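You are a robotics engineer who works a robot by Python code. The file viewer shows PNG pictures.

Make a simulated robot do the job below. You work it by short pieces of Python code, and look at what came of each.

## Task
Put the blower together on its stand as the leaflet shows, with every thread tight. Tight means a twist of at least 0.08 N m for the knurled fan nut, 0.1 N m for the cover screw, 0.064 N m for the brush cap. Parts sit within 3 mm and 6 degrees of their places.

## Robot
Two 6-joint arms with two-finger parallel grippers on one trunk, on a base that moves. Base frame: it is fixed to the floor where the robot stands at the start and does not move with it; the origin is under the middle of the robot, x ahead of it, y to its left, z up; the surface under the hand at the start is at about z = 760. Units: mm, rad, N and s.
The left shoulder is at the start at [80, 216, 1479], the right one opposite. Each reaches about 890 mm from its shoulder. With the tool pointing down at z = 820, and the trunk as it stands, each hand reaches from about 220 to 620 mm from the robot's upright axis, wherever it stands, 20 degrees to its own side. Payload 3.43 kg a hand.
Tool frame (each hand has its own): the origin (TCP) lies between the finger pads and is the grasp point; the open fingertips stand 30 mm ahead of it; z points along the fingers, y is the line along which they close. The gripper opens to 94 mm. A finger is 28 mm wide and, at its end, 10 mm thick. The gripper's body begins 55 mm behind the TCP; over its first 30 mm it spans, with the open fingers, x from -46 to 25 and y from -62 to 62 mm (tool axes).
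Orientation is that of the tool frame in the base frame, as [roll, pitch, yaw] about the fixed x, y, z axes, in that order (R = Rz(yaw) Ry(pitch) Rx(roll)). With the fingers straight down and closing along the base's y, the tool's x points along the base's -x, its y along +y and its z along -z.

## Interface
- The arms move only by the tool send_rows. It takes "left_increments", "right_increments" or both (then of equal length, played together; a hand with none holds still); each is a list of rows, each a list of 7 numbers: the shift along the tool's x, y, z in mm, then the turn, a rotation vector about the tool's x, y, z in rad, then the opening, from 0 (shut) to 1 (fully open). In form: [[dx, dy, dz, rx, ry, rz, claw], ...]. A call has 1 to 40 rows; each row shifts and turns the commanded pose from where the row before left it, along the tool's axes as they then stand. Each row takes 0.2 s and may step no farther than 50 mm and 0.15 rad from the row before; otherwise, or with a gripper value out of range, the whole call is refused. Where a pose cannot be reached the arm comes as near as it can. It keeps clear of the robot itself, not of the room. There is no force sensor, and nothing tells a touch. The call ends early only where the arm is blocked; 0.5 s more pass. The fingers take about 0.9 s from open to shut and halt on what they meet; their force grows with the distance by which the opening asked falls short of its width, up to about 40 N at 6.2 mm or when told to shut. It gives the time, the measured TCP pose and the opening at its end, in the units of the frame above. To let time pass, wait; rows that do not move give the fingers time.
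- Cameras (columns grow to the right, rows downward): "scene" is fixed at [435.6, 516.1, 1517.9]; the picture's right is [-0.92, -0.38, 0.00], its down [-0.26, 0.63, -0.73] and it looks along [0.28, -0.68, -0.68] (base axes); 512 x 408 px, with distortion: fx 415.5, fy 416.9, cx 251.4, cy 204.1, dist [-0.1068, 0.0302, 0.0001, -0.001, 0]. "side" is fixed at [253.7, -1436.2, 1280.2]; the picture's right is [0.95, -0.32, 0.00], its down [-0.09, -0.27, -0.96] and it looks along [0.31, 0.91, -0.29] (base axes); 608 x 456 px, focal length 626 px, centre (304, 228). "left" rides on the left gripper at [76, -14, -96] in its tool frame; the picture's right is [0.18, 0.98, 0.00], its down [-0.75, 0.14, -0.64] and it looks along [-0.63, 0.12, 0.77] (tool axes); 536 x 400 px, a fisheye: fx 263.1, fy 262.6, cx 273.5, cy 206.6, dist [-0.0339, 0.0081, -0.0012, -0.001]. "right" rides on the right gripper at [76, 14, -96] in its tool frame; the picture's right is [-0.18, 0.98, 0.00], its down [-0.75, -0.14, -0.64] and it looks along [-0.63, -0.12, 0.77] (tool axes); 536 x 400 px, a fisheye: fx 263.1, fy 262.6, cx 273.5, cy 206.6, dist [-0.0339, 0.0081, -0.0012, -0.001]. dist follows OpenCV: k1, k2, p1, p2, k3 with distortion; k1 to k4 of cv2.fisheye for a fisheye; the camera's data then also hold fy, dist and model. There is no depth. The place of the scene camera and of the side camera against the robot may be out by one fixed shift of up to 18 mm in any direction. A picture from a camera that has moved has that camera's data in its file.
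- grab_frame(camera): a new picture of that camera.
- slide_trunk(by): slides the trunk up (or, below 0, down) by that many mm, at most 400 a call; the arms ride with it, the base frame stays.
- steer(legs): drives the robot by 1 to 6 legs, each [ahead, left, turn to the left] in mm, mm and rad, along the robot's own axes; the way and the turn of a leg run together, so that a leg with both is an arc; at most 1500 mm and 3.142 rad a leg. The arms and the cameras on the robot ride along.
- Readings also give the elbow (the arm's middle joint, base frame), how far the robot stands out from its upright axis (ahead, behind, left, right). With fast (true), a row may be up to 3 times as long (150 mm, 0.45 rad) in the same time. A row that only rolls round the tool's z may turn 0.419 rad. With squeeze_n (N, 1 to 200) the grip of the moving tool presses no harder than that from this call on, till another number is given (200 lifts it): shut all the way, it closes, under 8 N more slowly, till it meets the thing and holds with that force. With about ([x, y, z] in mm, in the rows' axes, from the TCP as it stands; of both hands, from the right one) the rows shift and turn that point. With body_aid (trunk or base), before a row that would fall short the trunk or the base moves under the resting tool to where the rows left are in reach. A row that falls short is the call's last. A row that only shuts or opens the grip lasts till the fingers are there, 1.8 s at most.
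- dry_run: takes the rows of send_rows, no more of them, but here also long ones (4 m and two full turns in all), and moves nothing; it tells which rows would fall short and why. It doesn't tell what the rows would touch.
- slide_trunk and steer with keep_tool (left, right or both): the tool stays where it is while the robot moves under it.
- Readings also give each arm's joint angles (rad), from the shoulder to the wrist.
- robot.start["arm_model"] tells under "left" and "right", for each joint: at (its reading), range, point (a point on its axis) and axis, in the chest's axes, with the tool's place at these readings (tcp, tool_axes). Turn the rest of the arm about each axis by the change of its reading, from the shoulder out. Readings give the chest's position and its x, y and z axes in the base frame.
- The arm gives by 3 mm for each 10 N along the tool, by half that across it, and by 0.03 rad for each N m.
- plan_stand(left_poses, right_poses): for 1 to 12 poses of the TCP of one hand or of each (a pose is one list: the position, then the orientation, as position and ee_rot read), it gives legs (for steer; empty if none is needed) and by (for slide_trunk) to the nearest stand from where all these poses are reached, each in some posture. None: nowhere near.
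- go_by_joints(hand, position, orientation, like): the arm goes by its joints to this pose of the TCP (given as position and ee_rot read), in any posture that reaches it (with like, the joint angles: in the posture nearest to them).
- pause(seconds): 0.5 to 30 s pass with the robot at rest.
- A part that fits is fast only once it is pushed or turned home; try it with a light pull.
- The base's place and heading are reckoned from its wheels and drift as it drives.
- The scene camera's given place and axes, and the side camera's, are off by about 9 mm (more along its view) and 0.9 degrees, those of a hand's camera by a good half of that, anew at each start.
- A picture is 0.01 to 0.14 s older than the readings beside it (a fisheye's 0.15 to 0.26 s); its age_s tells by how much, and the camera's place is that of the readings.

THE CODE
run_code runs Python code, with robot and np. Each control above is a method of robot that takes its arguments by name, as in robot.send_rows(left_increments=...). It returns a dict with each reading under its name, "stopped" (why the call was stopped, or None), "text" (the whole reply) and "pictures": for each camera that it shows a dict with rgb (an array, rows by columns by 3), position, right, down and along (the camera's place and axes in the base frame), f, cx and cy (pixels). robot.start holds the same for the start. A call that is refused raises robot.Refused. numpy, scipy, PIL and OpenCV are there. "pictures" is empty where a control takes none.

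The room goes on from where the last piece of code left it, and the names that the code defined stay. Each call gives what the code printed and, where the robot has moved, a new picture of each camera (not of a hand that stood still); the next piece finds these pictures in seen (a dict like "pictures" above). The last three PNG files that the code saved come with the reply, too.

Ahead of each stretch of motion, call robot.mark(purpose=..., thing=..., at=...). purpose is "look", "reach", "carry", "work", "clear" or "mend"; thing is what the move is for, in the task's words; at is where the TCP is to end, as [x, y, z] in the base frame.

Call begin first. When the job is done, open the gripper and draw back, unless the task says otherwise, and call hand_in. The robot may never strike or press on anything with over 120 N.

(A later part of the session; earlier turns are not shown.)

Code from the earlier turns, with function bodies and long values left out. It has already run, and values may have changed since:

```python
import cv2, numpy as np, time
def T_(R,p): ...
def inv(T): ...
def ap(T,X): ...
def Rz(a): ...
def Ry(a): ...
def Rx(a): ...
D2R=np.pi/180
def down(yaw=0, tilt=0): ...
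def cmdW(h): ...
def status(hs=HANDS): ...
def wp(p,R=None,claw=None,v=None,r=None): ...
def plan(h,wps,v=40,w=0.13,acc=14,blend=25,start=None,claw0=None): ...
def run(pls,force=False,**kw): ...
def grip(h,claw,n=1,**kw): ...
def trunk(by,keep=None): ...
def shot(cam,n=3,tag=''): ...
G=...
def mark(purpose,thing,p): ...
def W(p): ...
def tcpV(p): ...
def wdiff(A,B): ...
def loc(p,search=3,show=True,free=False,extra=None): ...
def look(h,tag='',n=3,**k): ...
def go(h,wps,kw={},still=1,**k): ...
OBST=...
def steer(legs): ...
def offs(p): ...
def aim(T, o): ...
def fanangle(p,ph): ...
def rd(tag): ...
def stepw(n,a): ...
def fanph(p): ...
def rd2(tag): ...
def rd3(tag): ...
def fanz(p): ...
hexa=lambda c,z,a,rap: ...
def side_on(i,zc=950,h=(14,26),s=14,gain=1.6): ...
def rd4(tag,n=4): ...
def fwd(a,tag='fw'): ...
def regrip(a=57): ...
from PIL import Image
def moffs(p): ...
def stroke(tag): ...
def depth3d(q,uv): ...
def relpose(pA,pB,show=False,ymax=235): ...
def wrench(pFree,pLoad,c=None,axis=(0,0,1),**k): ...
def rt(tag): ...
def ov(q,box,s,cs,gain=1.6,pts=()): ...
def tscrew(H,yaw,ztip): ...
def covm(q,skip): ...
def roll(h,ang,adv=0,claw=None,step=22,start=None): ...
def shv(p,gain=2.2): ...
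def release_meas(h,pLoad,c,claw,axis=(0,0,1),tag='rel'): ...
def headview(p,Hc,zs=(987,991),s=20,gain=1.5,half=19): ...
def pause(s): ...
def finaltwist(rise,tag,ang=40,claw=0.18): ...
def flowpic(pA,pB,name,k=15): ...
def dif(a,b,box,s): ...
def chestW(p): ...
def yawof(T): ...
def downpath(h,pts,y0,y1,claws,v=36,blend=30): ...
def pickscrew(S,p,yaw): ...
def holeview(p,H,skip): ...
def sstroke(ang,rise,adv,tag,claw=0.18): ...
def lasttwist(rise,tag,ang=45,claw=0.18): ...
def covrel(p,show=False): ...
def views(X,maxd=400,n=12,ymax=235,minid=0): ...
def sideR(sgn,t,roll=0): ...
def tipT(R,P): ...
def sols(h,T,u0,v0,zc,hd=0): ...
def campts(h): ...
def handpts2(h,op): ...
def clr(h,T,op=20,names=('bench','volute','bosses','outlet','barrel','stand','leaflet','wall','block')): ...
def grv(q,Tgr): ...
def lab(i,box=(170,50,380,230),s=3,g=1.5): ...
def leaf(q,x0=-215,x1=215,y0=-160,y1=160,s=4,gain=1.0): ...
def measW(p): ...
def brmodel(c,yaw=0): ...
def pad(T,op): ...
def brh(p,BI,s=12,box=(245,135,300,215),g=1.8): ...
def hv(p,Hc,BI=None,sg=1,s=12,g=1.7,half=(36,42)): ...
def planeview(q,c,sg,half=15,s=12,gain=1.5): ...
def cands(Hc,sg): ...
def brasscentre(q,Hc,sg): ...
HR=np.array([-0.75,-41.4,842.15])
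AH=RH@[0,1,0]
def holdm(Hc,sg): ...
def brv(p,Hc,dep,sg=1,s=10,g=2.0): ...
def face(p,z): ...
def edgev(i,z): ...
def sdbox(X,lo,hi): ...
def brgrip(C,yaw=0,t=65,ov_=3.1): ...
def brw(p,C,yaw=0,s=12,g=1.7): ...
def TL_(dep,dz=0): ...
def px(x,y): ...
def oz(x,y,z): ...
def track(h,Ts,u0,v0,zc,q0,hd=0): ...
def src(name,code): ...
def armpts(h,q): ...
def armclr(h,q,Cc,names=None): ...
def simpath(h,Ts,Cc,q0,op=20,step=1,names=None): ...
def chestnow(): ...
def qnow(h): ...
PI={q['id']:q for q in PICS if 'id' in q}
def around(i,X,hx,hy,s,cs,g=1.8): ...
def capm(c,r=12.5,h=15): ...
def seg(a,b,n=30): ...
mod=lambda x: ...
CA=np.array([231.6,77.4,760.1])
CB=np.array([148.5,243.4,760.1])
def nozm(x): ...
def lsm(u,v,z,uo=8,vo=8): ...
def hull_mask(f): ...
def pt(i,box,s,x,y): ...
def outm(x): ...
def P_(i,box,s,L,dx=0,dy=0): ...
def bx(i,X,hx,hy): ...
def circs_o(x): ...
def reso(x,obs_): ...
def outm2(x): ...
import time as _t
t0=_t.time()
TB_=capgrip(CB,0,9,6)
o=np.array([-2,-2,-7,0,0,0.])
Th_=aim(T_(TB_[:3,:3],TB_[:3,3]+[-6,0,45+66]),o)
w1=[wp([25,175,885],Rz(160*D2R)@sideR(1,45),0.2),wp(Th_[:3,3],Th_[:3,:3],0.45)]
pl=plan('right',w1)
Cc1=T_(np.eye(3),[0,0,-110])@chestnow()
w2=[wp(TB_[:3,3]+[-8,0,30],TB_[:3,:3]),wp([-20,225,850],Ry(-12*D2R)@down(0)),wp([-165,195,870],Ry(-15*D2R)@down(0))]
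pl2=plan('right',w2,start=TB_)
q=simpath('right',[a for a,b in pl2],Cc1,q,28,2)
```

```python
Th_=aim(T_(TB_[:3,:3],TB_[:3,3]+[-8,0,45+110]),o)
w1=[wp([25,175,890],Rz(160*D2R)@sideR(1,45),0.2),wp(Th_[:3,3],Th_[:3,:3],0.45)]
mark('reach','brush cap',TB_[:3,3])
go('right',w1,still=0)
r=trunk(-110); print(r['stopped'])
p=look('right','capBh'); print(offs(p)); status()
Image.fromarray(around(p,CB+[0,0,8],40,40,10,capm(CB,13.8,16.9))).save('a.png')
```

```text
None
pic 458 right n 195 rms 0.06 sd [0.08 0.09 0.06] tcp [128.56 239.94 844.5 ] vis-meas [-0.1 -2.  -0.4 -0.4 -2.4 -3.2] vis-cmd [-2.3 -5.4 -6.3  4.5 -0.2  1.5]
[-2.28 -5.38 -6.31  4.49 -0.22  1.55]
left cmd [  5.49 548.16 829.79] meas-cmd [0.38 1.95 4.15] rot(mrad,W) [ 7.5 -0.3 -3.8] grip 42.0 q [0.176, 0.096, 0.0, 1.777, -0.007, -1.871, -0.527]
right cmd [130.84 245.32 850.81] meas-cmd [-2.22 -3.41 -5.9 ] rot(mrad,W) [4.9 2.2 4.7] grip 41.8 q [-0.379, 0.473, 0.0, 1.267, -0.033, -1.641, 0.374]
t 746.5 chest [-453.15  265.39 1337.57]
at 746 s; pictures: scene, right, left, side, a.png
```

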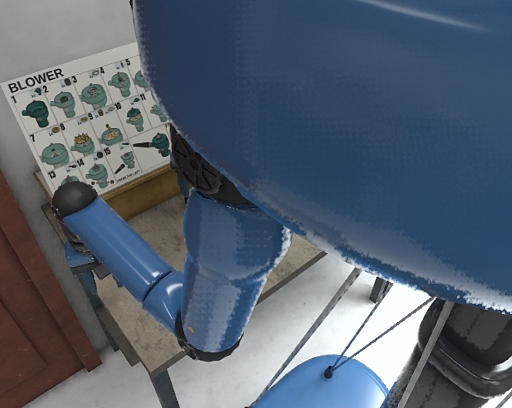

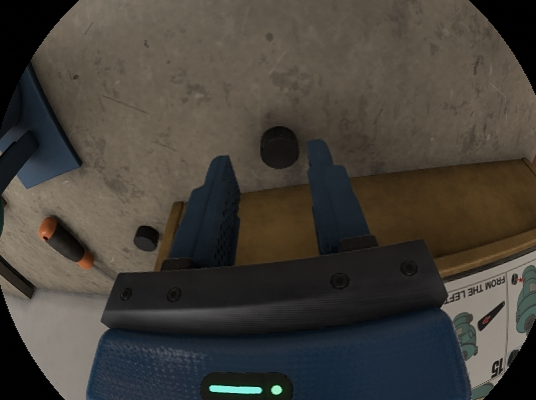

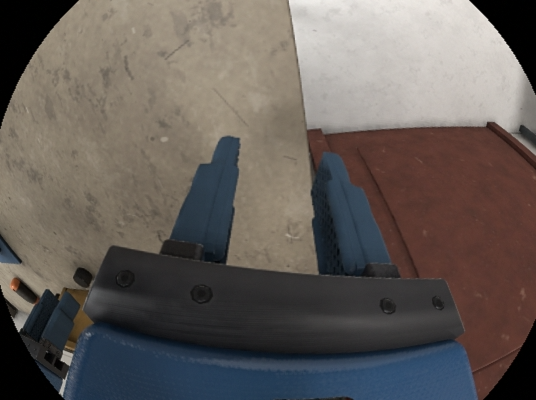

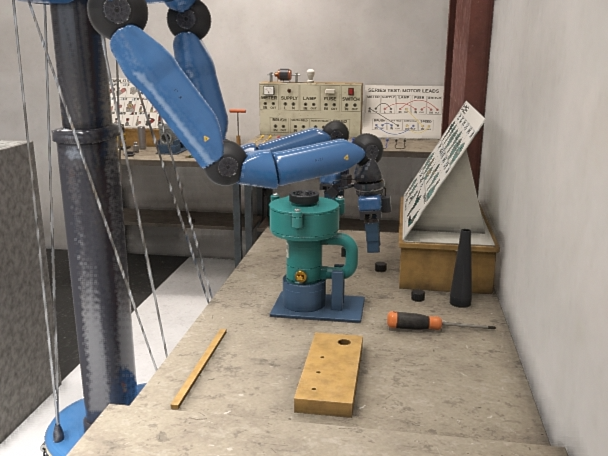

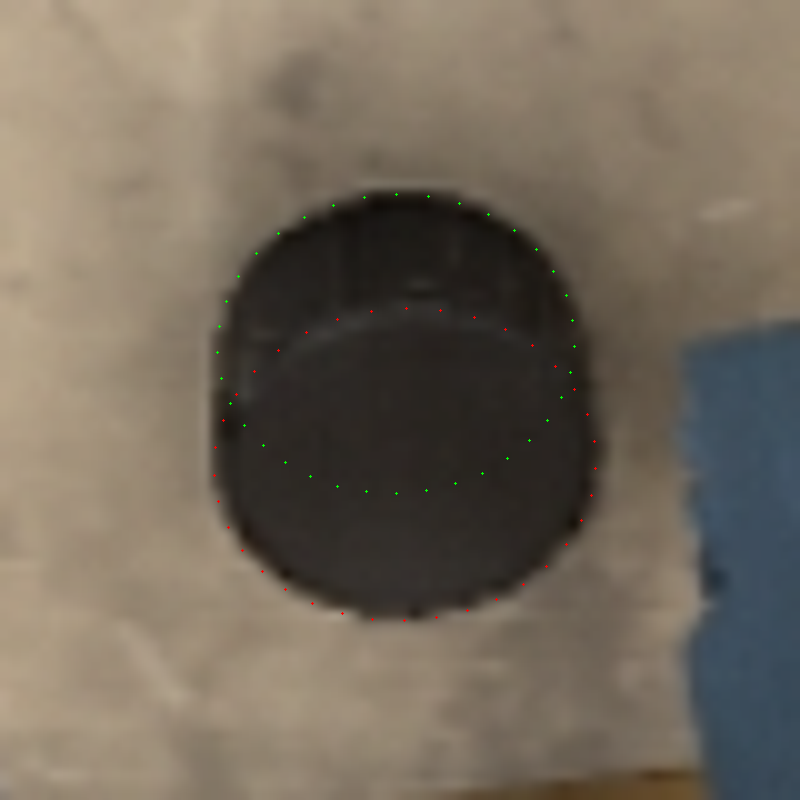

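```python
xb,_=silfit([W(p)]+[W(PI[i]) for i in (68,70,431)],mod,np.array([148.5,243.4,13.8,16.9]),np.array([5,5,2,3.]),wins=(2,1.2))
xb1,_=silfit([W(p)],mod,xb,np.array([5,5,2,0.05]),wins=(2,1.2))
CB=np.array([xb1[0],xb1[1],760.1]); TB_=capgrip(CB-[0,0.25,0],0,9,6)
o=offs(p); Tg=aim(TB_,o)
go('right',[wp(Tg[:3,3]+[-1.5,0,10],Tg[:3,:3]),wp(Tg[:3,3],Tg[:3,:3],0.42,v=10)],still=3,v=20,blend=5)
p=look('right','capBd'); print(offs(p)); print(wdiff(tcpV(p),TB_)); print(clr('right',tcpV(p),40))
Image.fromarray(around(p,CB+[0,0,8],50,50,8,capm(CB,13.9,16.9))).save('a.png')
```

```text
[148.39 243.55  13.88  16.91] sd [0.05 0.04 0.03 0.1 ] [(60, 0.2), (60, 0.32), (60, 0.14), (60, 0.19)]
[148.37 243.67  13.93  16.86] sd [0.06 0.05 0.04 0.08] [(60, 0.2)]
pic 459 right n 112 rms 0.05 sd [0.1  0.08 0.09] tcp [135.82 243.21 798.05] vis-meas [-1.6 -1.3 -0.8 -1.5 -1.1 -0.3] vis-cmd [-3.1 -5.6 -7.1  2.9 -1.1  2.4]
[-3.11 -5.59 -7.08  2.89 -1.13  2.39]
[-0.83 -0.21 -0.77 -1.6  -0.91  0.84]
{'bench': 6.6, 'leaflet': 8.2}
at 748 s; pictures: scene, right, side, a.png
```

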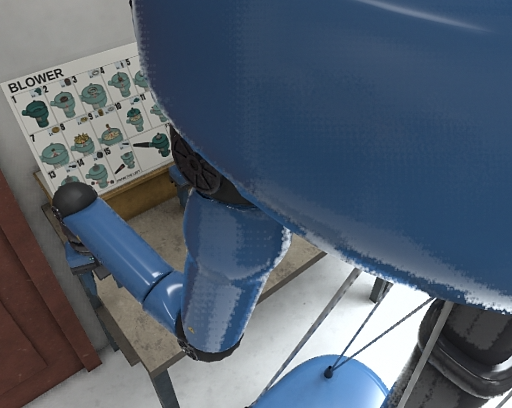

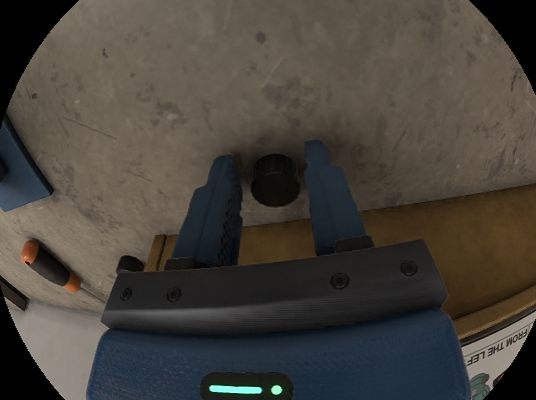

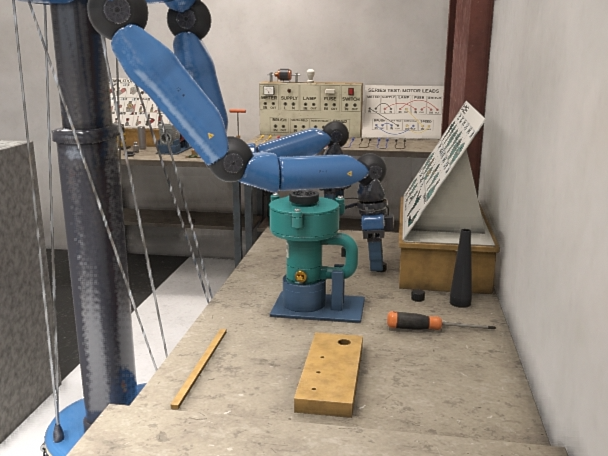

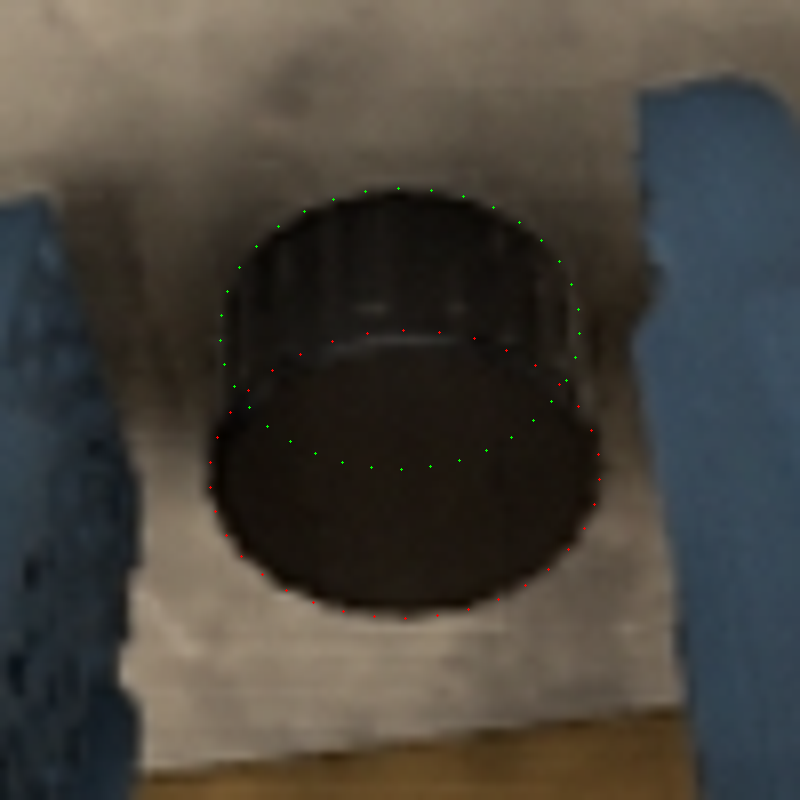

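```python
Tc=cmdW('right')
run({'right':[(T_(Tc[:3,:3],Tc[:3,3]+[0.8,0.2,0.6]),0.36)]})
grip('right',0,1); grip('right',0,3)
pg=look('right','capBg'); print(offs(pg),G['r']['right_grip_width']); print(wdiff(tcpV(pg),TB_))
xg,E=silfit([W(pg)],mod,xb1,np.array([2,0.5,0.02,0.02]),wins=(1.5,1.2),masks=[lambda E:abs(E[:,0]-275.5)<17])
Image.fromarray(around(pg,CB+[0,0,8],50,50,8,capm(xg,13.9,16.9))).save('a.png')
KI={'right':inv(tcpV(pg))@T_(np.eye(3),[xg[0],xg[1],760.1])}; print(KI['right'].round(3))
```

```text
pic 460 right n 52 rms 0.04 sd [0.14 0.19 0.18] tcp [136.96 244.07 798.74] vis-meas [-1.9 -2.6 -0.9  0.1  0.1 -0.6] vis-cmd [-2.8 -4.9 -7.   4.5  0.   2.1]
[-2.76 -4.93 -6.99  4.45  0.02  2.08] 26.5
[ 0.32  0.65 -0.07 -0.04  0.24  0.53]
[149.53 244.12  13.92  16.86] sd [0.05 0.1  0.02 0.02] [(27, 0.13)]
[[-0.99 -0.   -0.1  -8.47]
 [-0.    1.   -0.    0.04]
 [ 0.1   0.   -0.99 39.74]
 [ 0.    0.    0.    1.  ]]
at 751 s; pictures: scene, right, side, a.png
```

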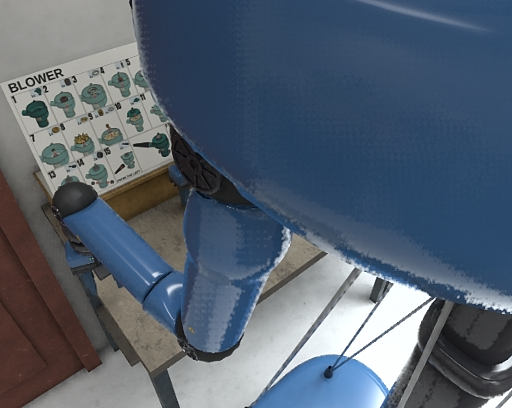

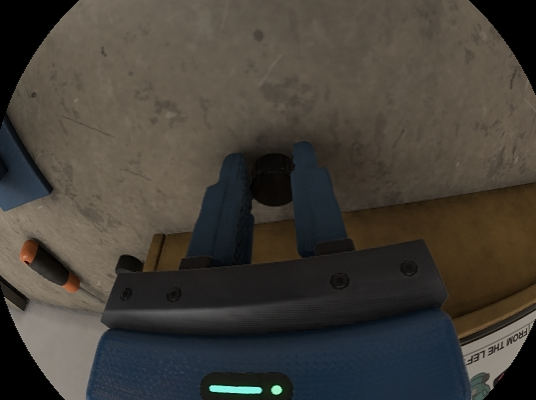

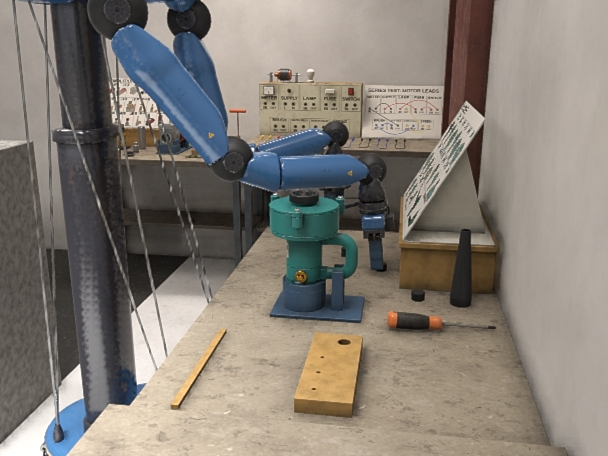

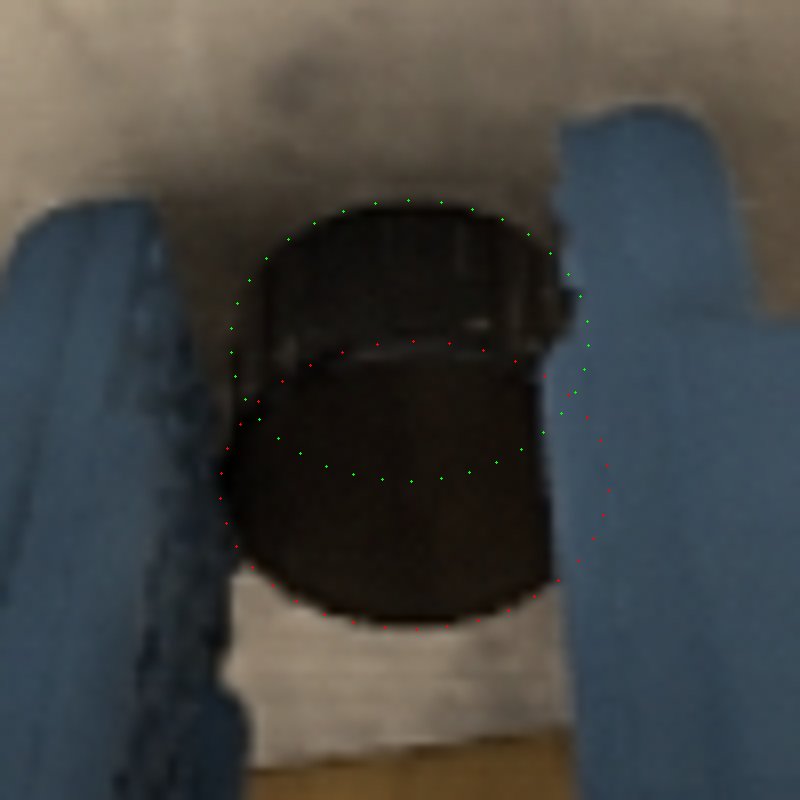

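```python
Tc=cmdW('right')
src('libE','''
def capT(Hc,sg,gap,roll_,K):
    """tool pose with the cap's rim gap mm before the holder's mouth; the hand rolled roll_ deg clockwise from camera-up"""
    zc_=-sg*AH; Rt=RH@sideR(sg,90,roll_)
    xk=K[:3,:3].T@np.array([1,0,0.]); xk[2]=0; a=np.arctan2(xk[1],xk[0])
    xw=Rt[:,0]; Rc=np.c_[xw,np.cross(zc_,xw),zc_]@Rz(-a)
    return T_(Rc,Hc+zc_*gap)@inv(K)
def capcirc(T,r=13.9,h=16.9,N=72): return [ap(T,circ([0,0,0],r,N=N)),ap(T,circ([0,0,h],r,N=N))]
''')
w2=[wp(Tc[:3,3]+[-6,0,25],Tc[:3,:3]),wp([-20,228,855],Ry(-12*D2R)@down(0)),wp([-175,195,875],Ry(-15*D2R)@down(0))]
mark('carry','brush cap',capT(HR,1,0,-95,KI['right'])[:3,3])
go('right',w2,still=3,blend=15)
p=look('right','capBup'); print(offs(p),G['r']['right_grip_width'])
box=(235,135,315,225)
Image.fromarray(np.hstack([ov(W(x),box,9,capcirc(tcpV(x)@KI['right']),gain=2.2) for x in (pg,p)])).save('a.png')
Cc4=T_(np.eye(3),[-415,25,chestnow()[2,3]]); Dm_=Cc4@inv(T_(np.eye(3),chestnow()[:3,3]))
Ts=Dm_@cmdW('right')
print([clr('right',T_(np.eye(3),f*Dm_[:3,3])@cmdW('right'),28) for f in np.linspace(0,1,8)])
Tp=capT(HR,1,22,-95,KI['right']); print(Tp.round(2))
w3=[wp([-110,-130,865],Rx(35*D2R)@down(0)),wp(capT(HR,1,45,-95,KI['right'])[:3,3],Tp[:3,:3]),wp(Tp[:3,3],Tp[:3,:3])]
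pl3=plan('right',w3,start=Ts); q=simpath('right',[a for a,b in pl3],Cc4,qnow('right'),28,2)
q=simpath('right',[capT(HR,1,-4,r_,KI['right']) for r_ in range(-110,111,10)],Cc4,q,28,2)
```

```text
pic 461 right n 334 rms 0.08 sd [0.06 0.06 0.04] tcp [-176.87  191.02  868.48] vis-meas [ 1.8 -0.2 -0.5  0.5 -1.4 -1.1] vis-cmd [-1.9 -4.  -6.5  4.3 -2.2  0.2]
[-1.87 -3.98 -6.52  4.27 -2.16  0.25] 26.5
[{}, {}, {}, {}, {}, {}, {}, {}]
[[  -0.99   -0.09    0.12  -14.54]
 [   0.13    0.      0.99 -101.76]
 [  -0.09    1.      0.01  841.02]
 [   0.      0.      0.      1.  ]]
0 [-136.  -48.  875.] e 0.0 m 0.22 j3 dq 0.00 [-0.75 -0.4   0.    2.35 -0.16 -1.75  0.7 ] {} {}
2 [-128.  -72.  872.] e 0.0 m 0.20 j3 dq 0.20 [-0.43 -0.45  0.    2.37  0.1  -1.68  0.46] {} {}
4 [-118. -105.  868.] e 0.0 m 0.23 j5 dq 0.21 [ 0.   -0.41  0.    2.3   0.44 -1.78  0.11] {} {}
6 [-104. -130.  863.] e 0.0 m 0.08 j5 dq 0.12 [ 0.28 -0.32  0.    2.14  0.7  -1.93 -0.07] {} {}
8 [ -79. -128.  857.] e 0.0 m 0.10 j5 dq 0.12 [ 0.39 -0.25  0.    1.94  0.93 -1.91 -0.15] {} {}
10 [ -53. -127.  851.] e 0.0 m 0.12 j5 dq 0.12 [ 0.44 -0.17  0.    1.71  1.16 -1.88 -0.24] {} {}
12 [ -28. -125.  844.] e 0.0 m 0.14 j5 dq 0.15 [ 0.45 -0.07  0.    1.42  1.37 -1.87 -0.35] {} {'bench': 53}
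14 [ -15. -110.  841.] e 0.0 m 0.18 j5 dq 0.04 [ 0.39 -0.02  0.    1.27  1.49 -1.83 -0.42] {'bench': 16.1} {'bench': 29, 'block': 44}
15 [ -15. -102.  841.] e 0.0 m 0.20 j5 dq 0.02 [ 0.37 -0.03  0.    1.28  1.5  -1.81 -0.41] {'bench': 16.1} {'bench': 29, 'block': 44}
0 [-13. -76. 838.] e 0.0 m 0.26 j5 dq 0.00 [ 0.29 -0.03  0.    1.25  1.55 -1.74 -0.7 ] {'bench': 7.5, 'barrel': 12.4, 'stand': 4.4, 'block': 20.3} {'bench': 20, 'block': 38}
2 [-14. -76. 842.] e 0.0 m 0.28 j5 dq 0.19 [ 0.29 -0.05  0.    1.32  1.52 -1.73 -0.31] {'bench': 20.0, 'barrel': 13.4, 'stand': 5.4} {'bench': 32, 'block': 45}
4 [-13. -76. 846.] e 0.0 m 0.28 j5 dq 0.19 [ 0.29 -0.06  0.    1.36  1.49 -1.73  0.07] {'bench': 21.2, 'barrel': 12.4, 'stand': 6.1} {'bench': 43, 'block': 50}
6 [-11. -76. 850.] e 0.0 m 0.27 j5 dq 0.19 [ 0.28 -0.06  0.    1.39  1.46 -1.73  0.45] {'barrel': 11.2, 'stand': 6.9} {'bench': 51, 'block': 53}
8 [ -8. -76. 853.] e 0.0 m 0.26 j5 dq 0.18 [ 0.28 -0.04  0.    1.4   1.44 -1.75  0.81] {'barrel': 11.2, 'stand': 9.5} {'bench': 57, 'block': 53}
10 [ -4. -76. 855.] e 0.0 m 0.23 j5 dq 0.18 [ 0.27 -0.01  0.    1.39  1.42 -1.77  1.17] {'barrel': 12.1, 'stand': 13.8} {'block': 51}
12 [  1. -76. 855.] e 0.0 m 0.21 j5 dq 0.17 [ 0.26  0.02  0.    1.35  1.41 -1.8   1.51] {'barrel': 12.2, 'stand': 13.7} {'block': 46}
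14 [  5. -76. 853.] e 0.0 m 0.18 j5 dq 0.16 [ 0.25  0.05  0.    1.29  1.42 -1.83  1.84] {'barrel': 11.2, 'stand': 9.4, 'block': 23.7} {'bench': 57, 'block': 40}
16 [  8. -76. 850.] e 0.0 m 0.16 j5 dq 0.16 [ 0.25  0.09  0.    1.23  1.42 -1.85  2.16] {'barrel': 11.2, 'stand': 6.9, 'block': 11.8} {'bench': 51, 'block': 32}
18 [ 10. -76. 846.] e 0.0 m 0.14 j5 dq 0.15 [ 0.24  0.12  0.    1.15  1.44 -1.87  2.47] {'bench': 21.2, 'barrel': 12.4, 'stand': 6.0, 'block': 8.2} {'bench': 43, 'block': 22}
20 [ 11. -76. 842.] e 0.0 m 0.13 j5 dq 0.15 [ 0.24  0.14  0.    1.08  1.46 -1.88  2.78] {'bench': 20.1, 'barrel': 13.3, 'stand': 5.3, 'block': -2.1} {'bench': 32, 'block': 10}
22 [ 10. -76. 838.] e 0.0 m -0.09 j6 dq 0.16 [ 0.24  0.16  0.    1.03  1.48 -1.88  3.09] {'bench': 7.6, 'barrel': 12.4, 'stand': 4.4, 'block': -11.4} {'bench': 20, 'block': -1}
at 754 s; pictures: scene, right, side, a.png
```

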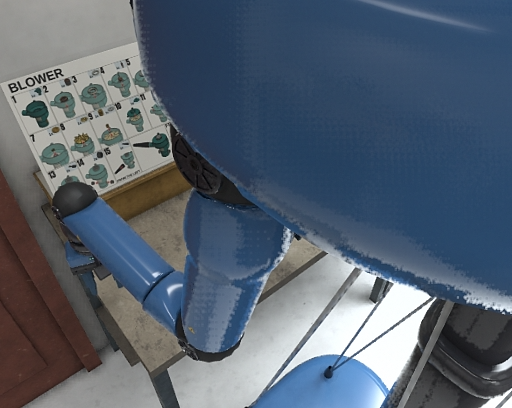

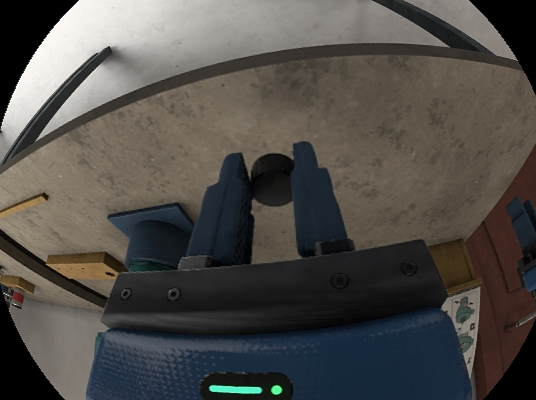

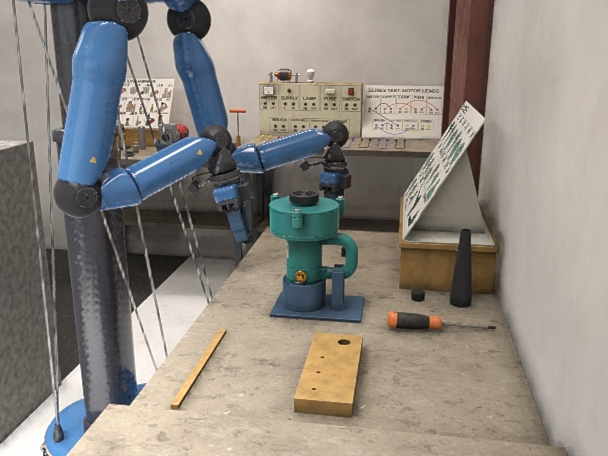

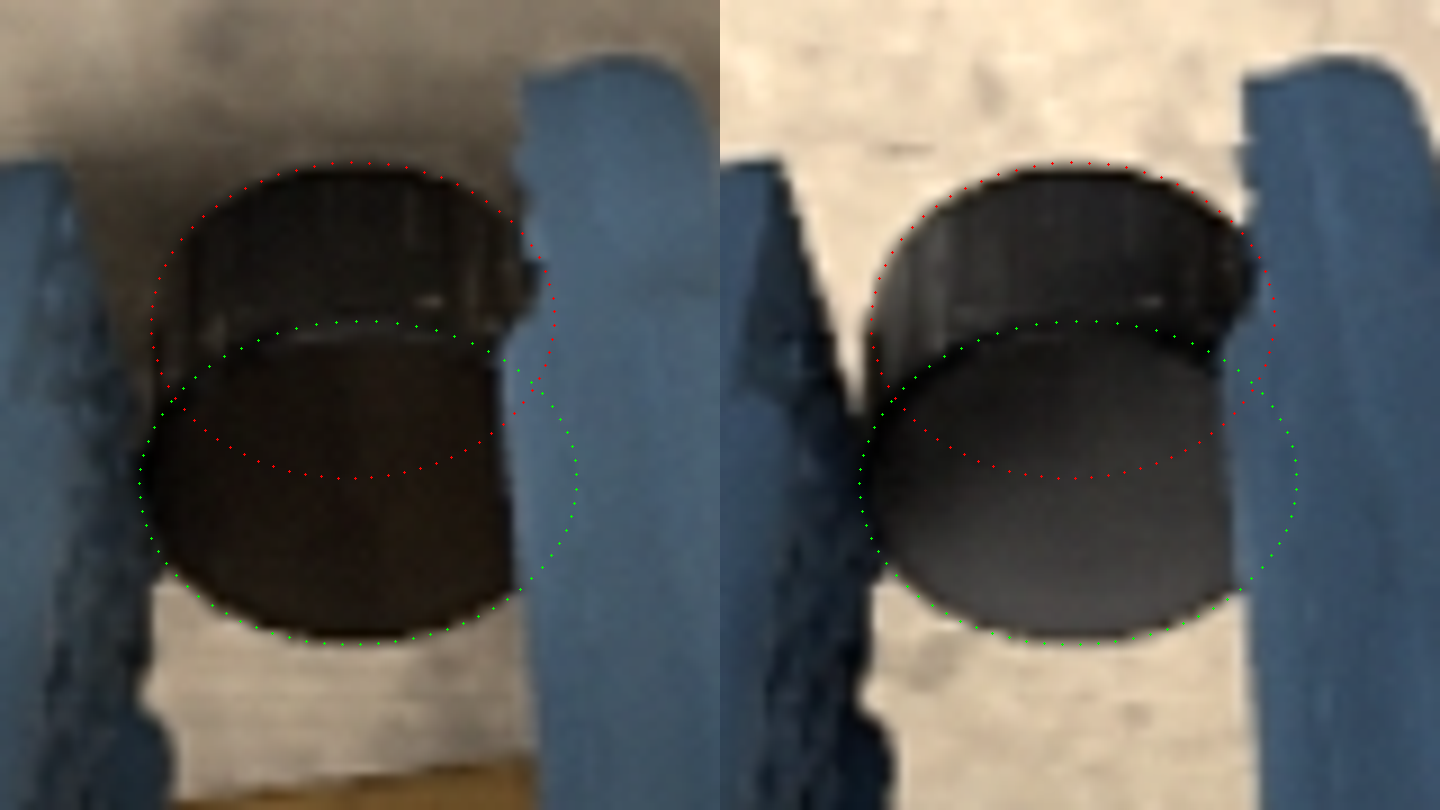

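```python
ch=chestnow(); d=ch[:3,:3].T@(np.array([-415,25,ch[2,3]])-ch[:3,3]-[0,-1.5,0]); print(d)
r=steer([[float(d[0]),float(d[1]),0.0]]); print(r['stopped'])
p=shot('right',tag='stand4'); loc(p,search=12,free=True); pL=shot('left',tag='stand4'); loc(pL,search=12,free=True); status()
```

```text
[  38.09 -238.77   -0.16]
None
pic 462 right n 305 rms 0.07 sd [0.05 0.07 0.05] tcp [-139.13  -49.83  868.5 ] vis-meas [ 1.5 -8.6  0.5  7.  -0.2 -2.6] vis-cmd [ -2.5 -12.3  -6.7   7.8  -1.9  -7. ]
pic 463 left n 204 rms 0.06 sd [0.06 0.08 0.04] tcp [ 43.86 309.02 833.19] vis-meas [ 1.9 -7.6  0.2  4.1  0.4 -1.8] vis-cmd [  1.8  -7.5   3.2   7.1  -0.4 -11.6]
left cmd [ 42.07 316.54 829.97] meas-cmd [-0.13  0.11  3.05] rot(mrad,W) [ 3.  -0.9 -9.8] grip 42.0 q [0.178, 0.094, 0.0, 1.777, -0.009, -1.871, -0.527]
right cmd [-136.65  -37.52  875.18] meas-cmd [-3.99 -3.71 -7.22] rot(mrad,W) [ 0.9 -1.8 -4.5] grip 26.5 q [-0.782, -0.403, 0.0, 2.335, -0.183, -1.737, 0.733]
t 755.6 chest [-416.63   33.64 1336.95]
at 756 s; pictures: scene, right, left, side
```

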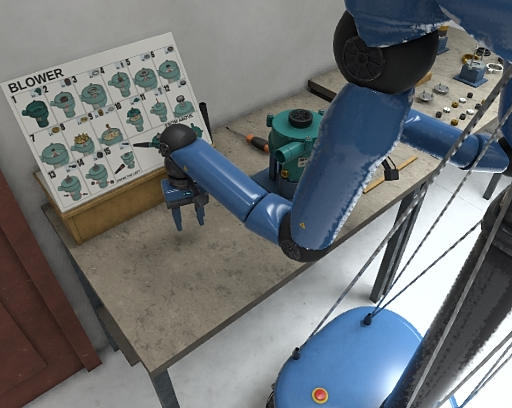

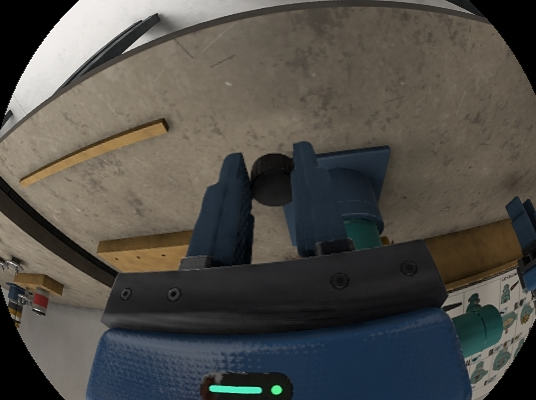

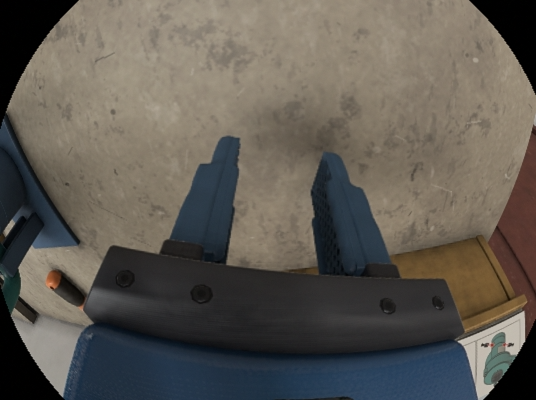

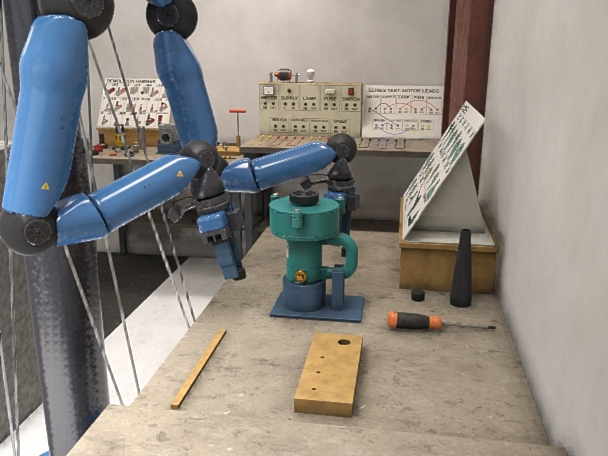

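```python
G['TWO'][-1]=T_(np.eye(3),[1.7,-8.0,0])@G['TWO'][-1]
print(offs(p),offs(pL),chestnow()[:3,3])
TA_=capgrip(CA,90,7,2); print(clr('left',TA_,40))
oL=np.array([0,0,3,0,0,0.])
ThA=T_(TA_[:3,:3],TA_[:3,3]+[-4,-4,45])
w4=[wp([85,215,915],Ry(-10*D2R)@down(15)),wp([160,110,925],Ry(-8*D2R)@down(60)),wp([212,66,890],Ry(-3*D2R)@TA_[:3,:3]),wp(ThA[:3,3],ThA[:3,:3]),wp(TA_[:3,3],TA_[:3,:3])]
pl4=plan('left',w4,v=30); q=simpath('left',[a for a,b in pl4],chestnow(),qnow('left'),42,1)
```

```text
[-4.17 -4.31 -6.68  7.82 -1.91 -7.03] [  0.09   0.48   3.22   7.12  -0.44 -11.6 ] [-414.93   25.64 1336.95]
{'bench': 9.1, 'leaflet': 8.0, 'nozzle': 7.9}
0 [ 46. 304. 834.] e 0.0 m 0.14 j5 dq 0.00 [ 0.17  0.09  0.    1.78  0.   -1.87 -0.48] {} {}
1 [ 52. 291. 846.] e 0.0 m 0.13 j5 dq 0.12 [ 0.14  0.1   0.    1.82  0.01 -1.88 -0.36] {} {}
2 [ 60. 273. 863.] e 0.0 m 0.11 j5 dq 0.17 [ 0.09  0.1   0.    1.86  0.02 -1.9  -0.19] {} {}
3 [ 68. 254. 880.] e 0.0 m 0.10 j5 dq 0.17 [ 0.04  0.12  0.    1.89  0.01 -1.91 -0.03] {} {}
4 [ 76. 235. 896.] e 0.0 m 0.08 j5 dq 0.17 [-0.01  0.13  0.    1.93  0.   -1.93  0.14] {} {}
5 [ 85. 217. 911.] e 0.0 m 0.07 j5 dq 0.16 [-0.06  0.16  0.    1.94 -0.01 -1.94  0.31] {} {}
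6 [ 96. 200. 916.] e 0.0 m 0.07 j5 dq 0.16 [-0.1   0.19  0.    1.91 -0.02 -1.94  0.47] {} {}
7 [108. 183. 918.] e 0.0 m 0.07 j5 dq 0.16 [-0.14  0.23  0.    1.86 -0.03 -1.94  0.63] {} {}
8 [119. 167. 920.] e 0.0 m 0.08 j5 dq 0.16 [-0.17  0.27  0.    1.81 -0.04 -1.93  0.78] {} {'outlet': 59}
9 [131. 150. 921.] e 0.0 m 0.08 j5 dq 0.15 [-0.21  0.32  0.    1.75 -0.04 -1.92  0.94] {} {'outlet': 48}
10 [143. 134. 923.] e 0.0 m 0.10 j5 dq 0.15 [-0.24  0.36  0.    1.69 -0.04 -1.91  1.09] {'bosses': 23.6, 'leaflet': 24.2} {'outlet': 39}
11 [155. 117. 924.] e 0.0 m 0.11 j5 dq 0.15 [-0.26  0.4   0.    1.63 -0.04 -1.9   1.24] {'leaflet': 14.7} {'outlet': 33}
12 [167. 104. 920.] e 0.0 m 0.13 j5 dq 0.14 [-0.28  0.45  0.    1.54 -0.05 -1.87  1.38] {'leaflet': 19.2} {'volute': 56, 'outlet': 28}
13 [179.  94. 912.] e 0.0 m 0.17 j5 dq 0.14 [-0.3   0.49  0.    1.44 -0.05 -1.84  1.52] {'leaflet': 20.3} {'volute': 48, 'bosses': 59, 'outlet': 27}
14 [191.  83. 904.] e 0.0 m 0.20 j5 dq 0.14 [-0.31  0.55  0.    1.33 -0.06 -1.8   1.66] {'leaflet': 20.7} {'volute': 43, 'bosses': 57, 'outlet': 28, 'leaflet': 47}
15 [204.  73. 896.] e 0.0 m 0.25 j5 dq 0.14 [-0.32  0.6   0.    1.21 -0.06 -1.76  1.79] {'leaflet': 15.2} {'volute': 40, 'bosses': 51, 'outlet': 33, 'leaflet': 30}
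16 [215.  67. 880.] e 0.0 m 0.31 j5 dq 0.15 [-0.32  0.66  0.    1.06 -0.05 -1.69  1.88] {'leaflet': 16.2} {'volute': 40, 'bosses': 45, 'outlet': 40, 'leaflet': 17}
17 [224.  66. 854.] e 0.0 m 0.42 j5 dq 0.19 [-0.32  0.72  0.    0.87 -0.04 -1.59  1.89] {'leaflet': 17.2, 'nozzle': 21.7} {'volute': 41, 'bosses': 40, 'outlet': 48, 'leaflet': 18}
18 [229.  67. 827.] e 0.0 m 0.54 j5 dq 0.20 [-0.31  0.78  0.    0.67 -0.04 -1.46  1.88] {'leaflet': 15.2, 'nozzle': 13.0} {'volute': 44, 'bosses': 37, 'outlet': 55, 'leaflet': 16, 'nozzle': 42}
19 [231.  69. 807.] e 0.0 m 0.47 j3 dq 0.17 [-0.31  0.83  0.    0.51 -0.04 -1.35  1.88] {'bench': 16.2, 'leaflet': 8.6, 'nozzle': 9.2} {'volute': 48, 'bosses': 36, 'leaflet': 10, 'nozzle': 33}
20 [232.  69. 800.] e 0.0 m 0.38 j3 dq 0.09 [-0.3   0.87  0.    0.41 -0.04 -1.29  1.89] {'bench': 9.1, 'leaflet': 8.0, 'nozzle': 7.9} {'volute': 51, 'bosses': 37, 'leaflet': 9, 'nozzle': 31}
at 756 s; pictures: none, as the robot has not moved
```

```python
oR=np.array([-3,-2,-7,3,0,0.]); oL=np.array([0,0,2,4,0,-6.])
Tp=aim(capT(HR,1,22,-97,KI['right']),oR)
w3=[wp([-110,-130,872],Rx(35*D2R)@down(0)),wp(aim(capT(HR,1,45,-97,KI['right']),oR)[:3,3],Tp[:3,:3]),wp(Tp[:3,3],Tp[:3,:3],v=20)]
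pl3=plan('right',w3)
Th_=aim(ThA,oL)
w4=[wp([85,215,915],Ry(-10*D2R)@down(15)),wp([155,105,925],Ry(-8*D2R)@down(62)),wp([212,66,890],Ry(-3*D2R)@TA_[:3,:3]),wp(Th_[:3,3],Th_[:3,:3],0.44,v=20)]
pl4=plan('left',w4,v=35)
n=max(len(pl3),len(pl4))+3
pad=lambda pl,n: pl+[pl[-1]]*(n-len(pl))
mark('carry','brush cap',capT(HR,1,0,-97,KI['right'])[:3,3])
run({'right':pad(pl3,n),'left':pad(pl4,n)})
p=look('right','capBpre'); pL=look('left','capAh'); print(offs(p),offs(pL)); status()
print((tcpV(p)@KI['right'])[:3,3]-HR)
Image.fromarray(np.hstack([around(p,HR-AH*12,50,50,8,holdm(HR,1)+capcirc(tcpV(p)@KI['right'])),around(pL,CA+[0,0,8],50,50,8,capm(CA,13.9,16.9))])).save('a.png')
```

```text
pic 464 right n 10 rms 0.12 sd [0.36 0.3  0.35] tcp [ -16.22 -103.08  841.61] vis-meas [-0.7  2.3 -1.  -0.5  0.3 -0.3] vis-cmd [-4.7 -3.3 -6.  -1.1 -0.4 -5.4]
pic 465 left n 71 rms 0.13 sd [0.18 0.2  0.13] tcp [224.88  64.54 843.65] vis-meas [-1.1  3.8 -0.4  0.9  2.5 -4.4] vis-cmd [ -2.7  -0.9   1.   12.3  -0.7 -15. ]
[-4.73 -3.32 -5.97 -1.14 -0.43 -5.37] [ -2.72  -0.94   1.01  12.33  -0.67 -15.03]
left cmd [227.6   65.48 842.64] meas-cmd [-1.65 -4.77  1.45] rot(mrad,W) [ 11.4  -3.2 -10.6] grip 41.1 q [-0.316, 0.749, 0.0, 0.785, -0.04, -1.546, 1.883]
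right cmd [-11.49 -99.77 847.58] meas-cmd [-4.01 -5.58 -5.01] rot(mrad,W) [-0.7 -0.7 -5. ] grip 26.5 q [0.368, -0.037, 0.0, 1.293, 1.504, -1.799, -0.443]
t 760.9 chest [-414.43   20.59 1337.15]
[ -1.99 -23.38   0.88]
at 761 s; pictures: scene, right, left, side, a.png
```

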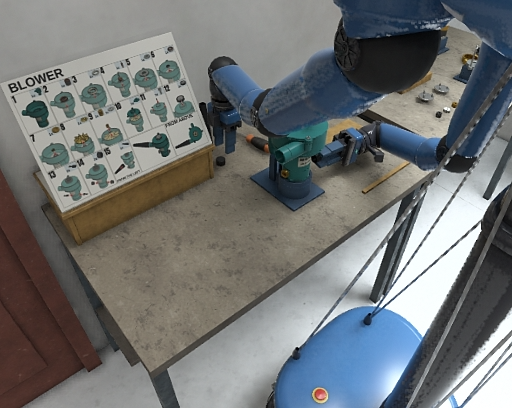

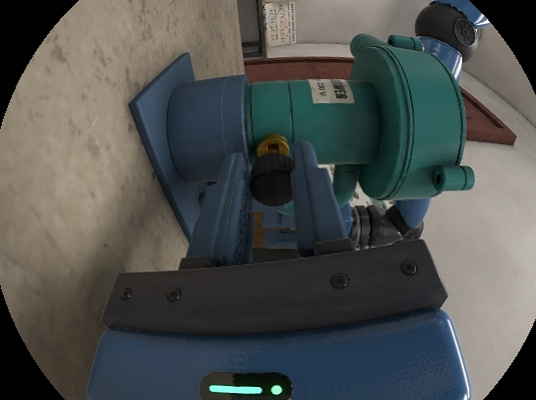

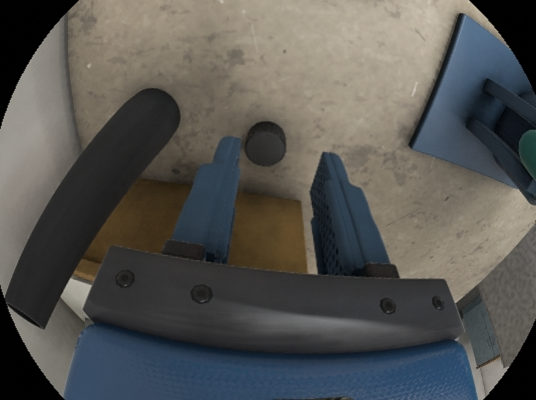

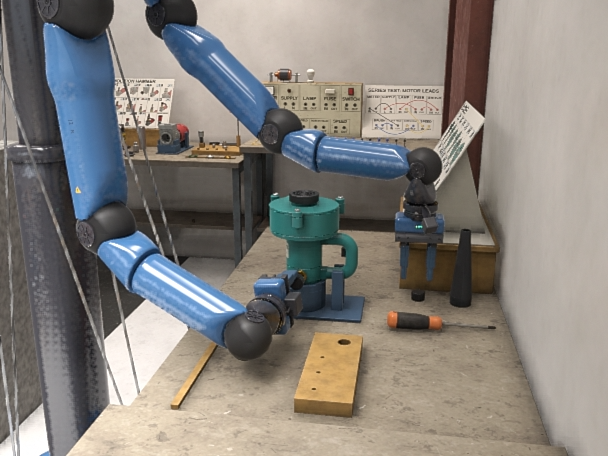

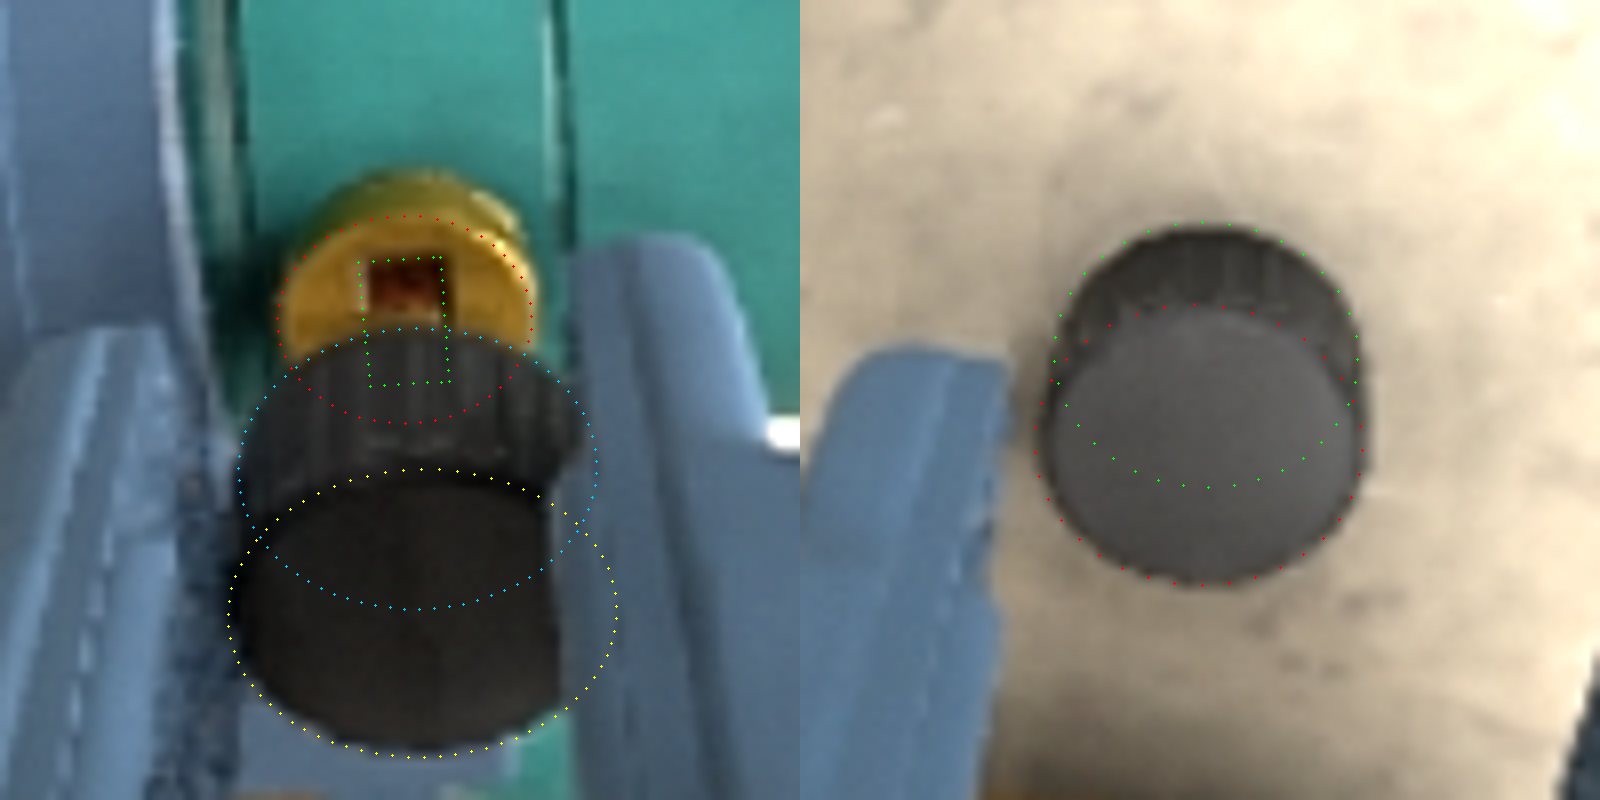

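```python
xa1,_=silfit([W(pL)],mod,np.array([231.6,77.4,13.9,16.9]),np.array([5,5,2,0.05]),wins=(2,1.2))
CA=np.array([(xa1[0]+231.6)/2,(xa1[1]+77.4)/2,760.1]); TA_=capgrip(CA,90,6.5,2)
o=offs(pL); Tg=aim(TA_,o)
mark('reach','brush cap',TA_[:3,3])
go('left',[wp(Tg[:3,3]+[-1.5,-1,12],Tg[:3,:3]),wp(Tg[:3,3],Tg[:3,:3],0.42,v=8)],still=3,v=16,blend=5)
pL=look('left','capAd'); print(offs(pL)); print(wdiff(tcpV(pL),TA_)); print(clr('left',tcpV(pL),40)); status(['left'])
Image.fromarray(around(pL,CA+[0,0,8],50,50,8,capm(CA,13.9,16.9))).save('a.png')
```

```text
[231.24  77.65  13.98  16.85] sd [0.04 0.05 0.04 0.08] [(60, 0.15)]
pic 466 left n 49 rms 0.13 sd [0.17 0.16 0.13] tcp [231.78  70.08 799.33] vis-meas [-1.1  4.3 -0.5  0.5  1.3 -5.7] vis-cmd [ -2.4  -1.    0.7   8.3   1.6 -14.2]
[ -2.37  -0.96   0.68   8.27   1.6  -14.17]
[ 0.35 -0.02 -0.32 -4.04  2.29  0.87]
{'bench': 8.7, 'leaflet': 7.1, 'nozzle': 7.6}
left cmd [234.14  71.04 798.65] meas-cmd [-1.24 -5.27  1.14] rot(mrad,W) [ 7.7  0.3 -8.5] grip 39.3 q [-0.3, 0.878, 0.0, 0.391, -0.03, -1.281, 1.885]
t 762.6 chest [-414.61   20.72 1337.15]
at 763 s; pictures: scene, left, side, a.png
```

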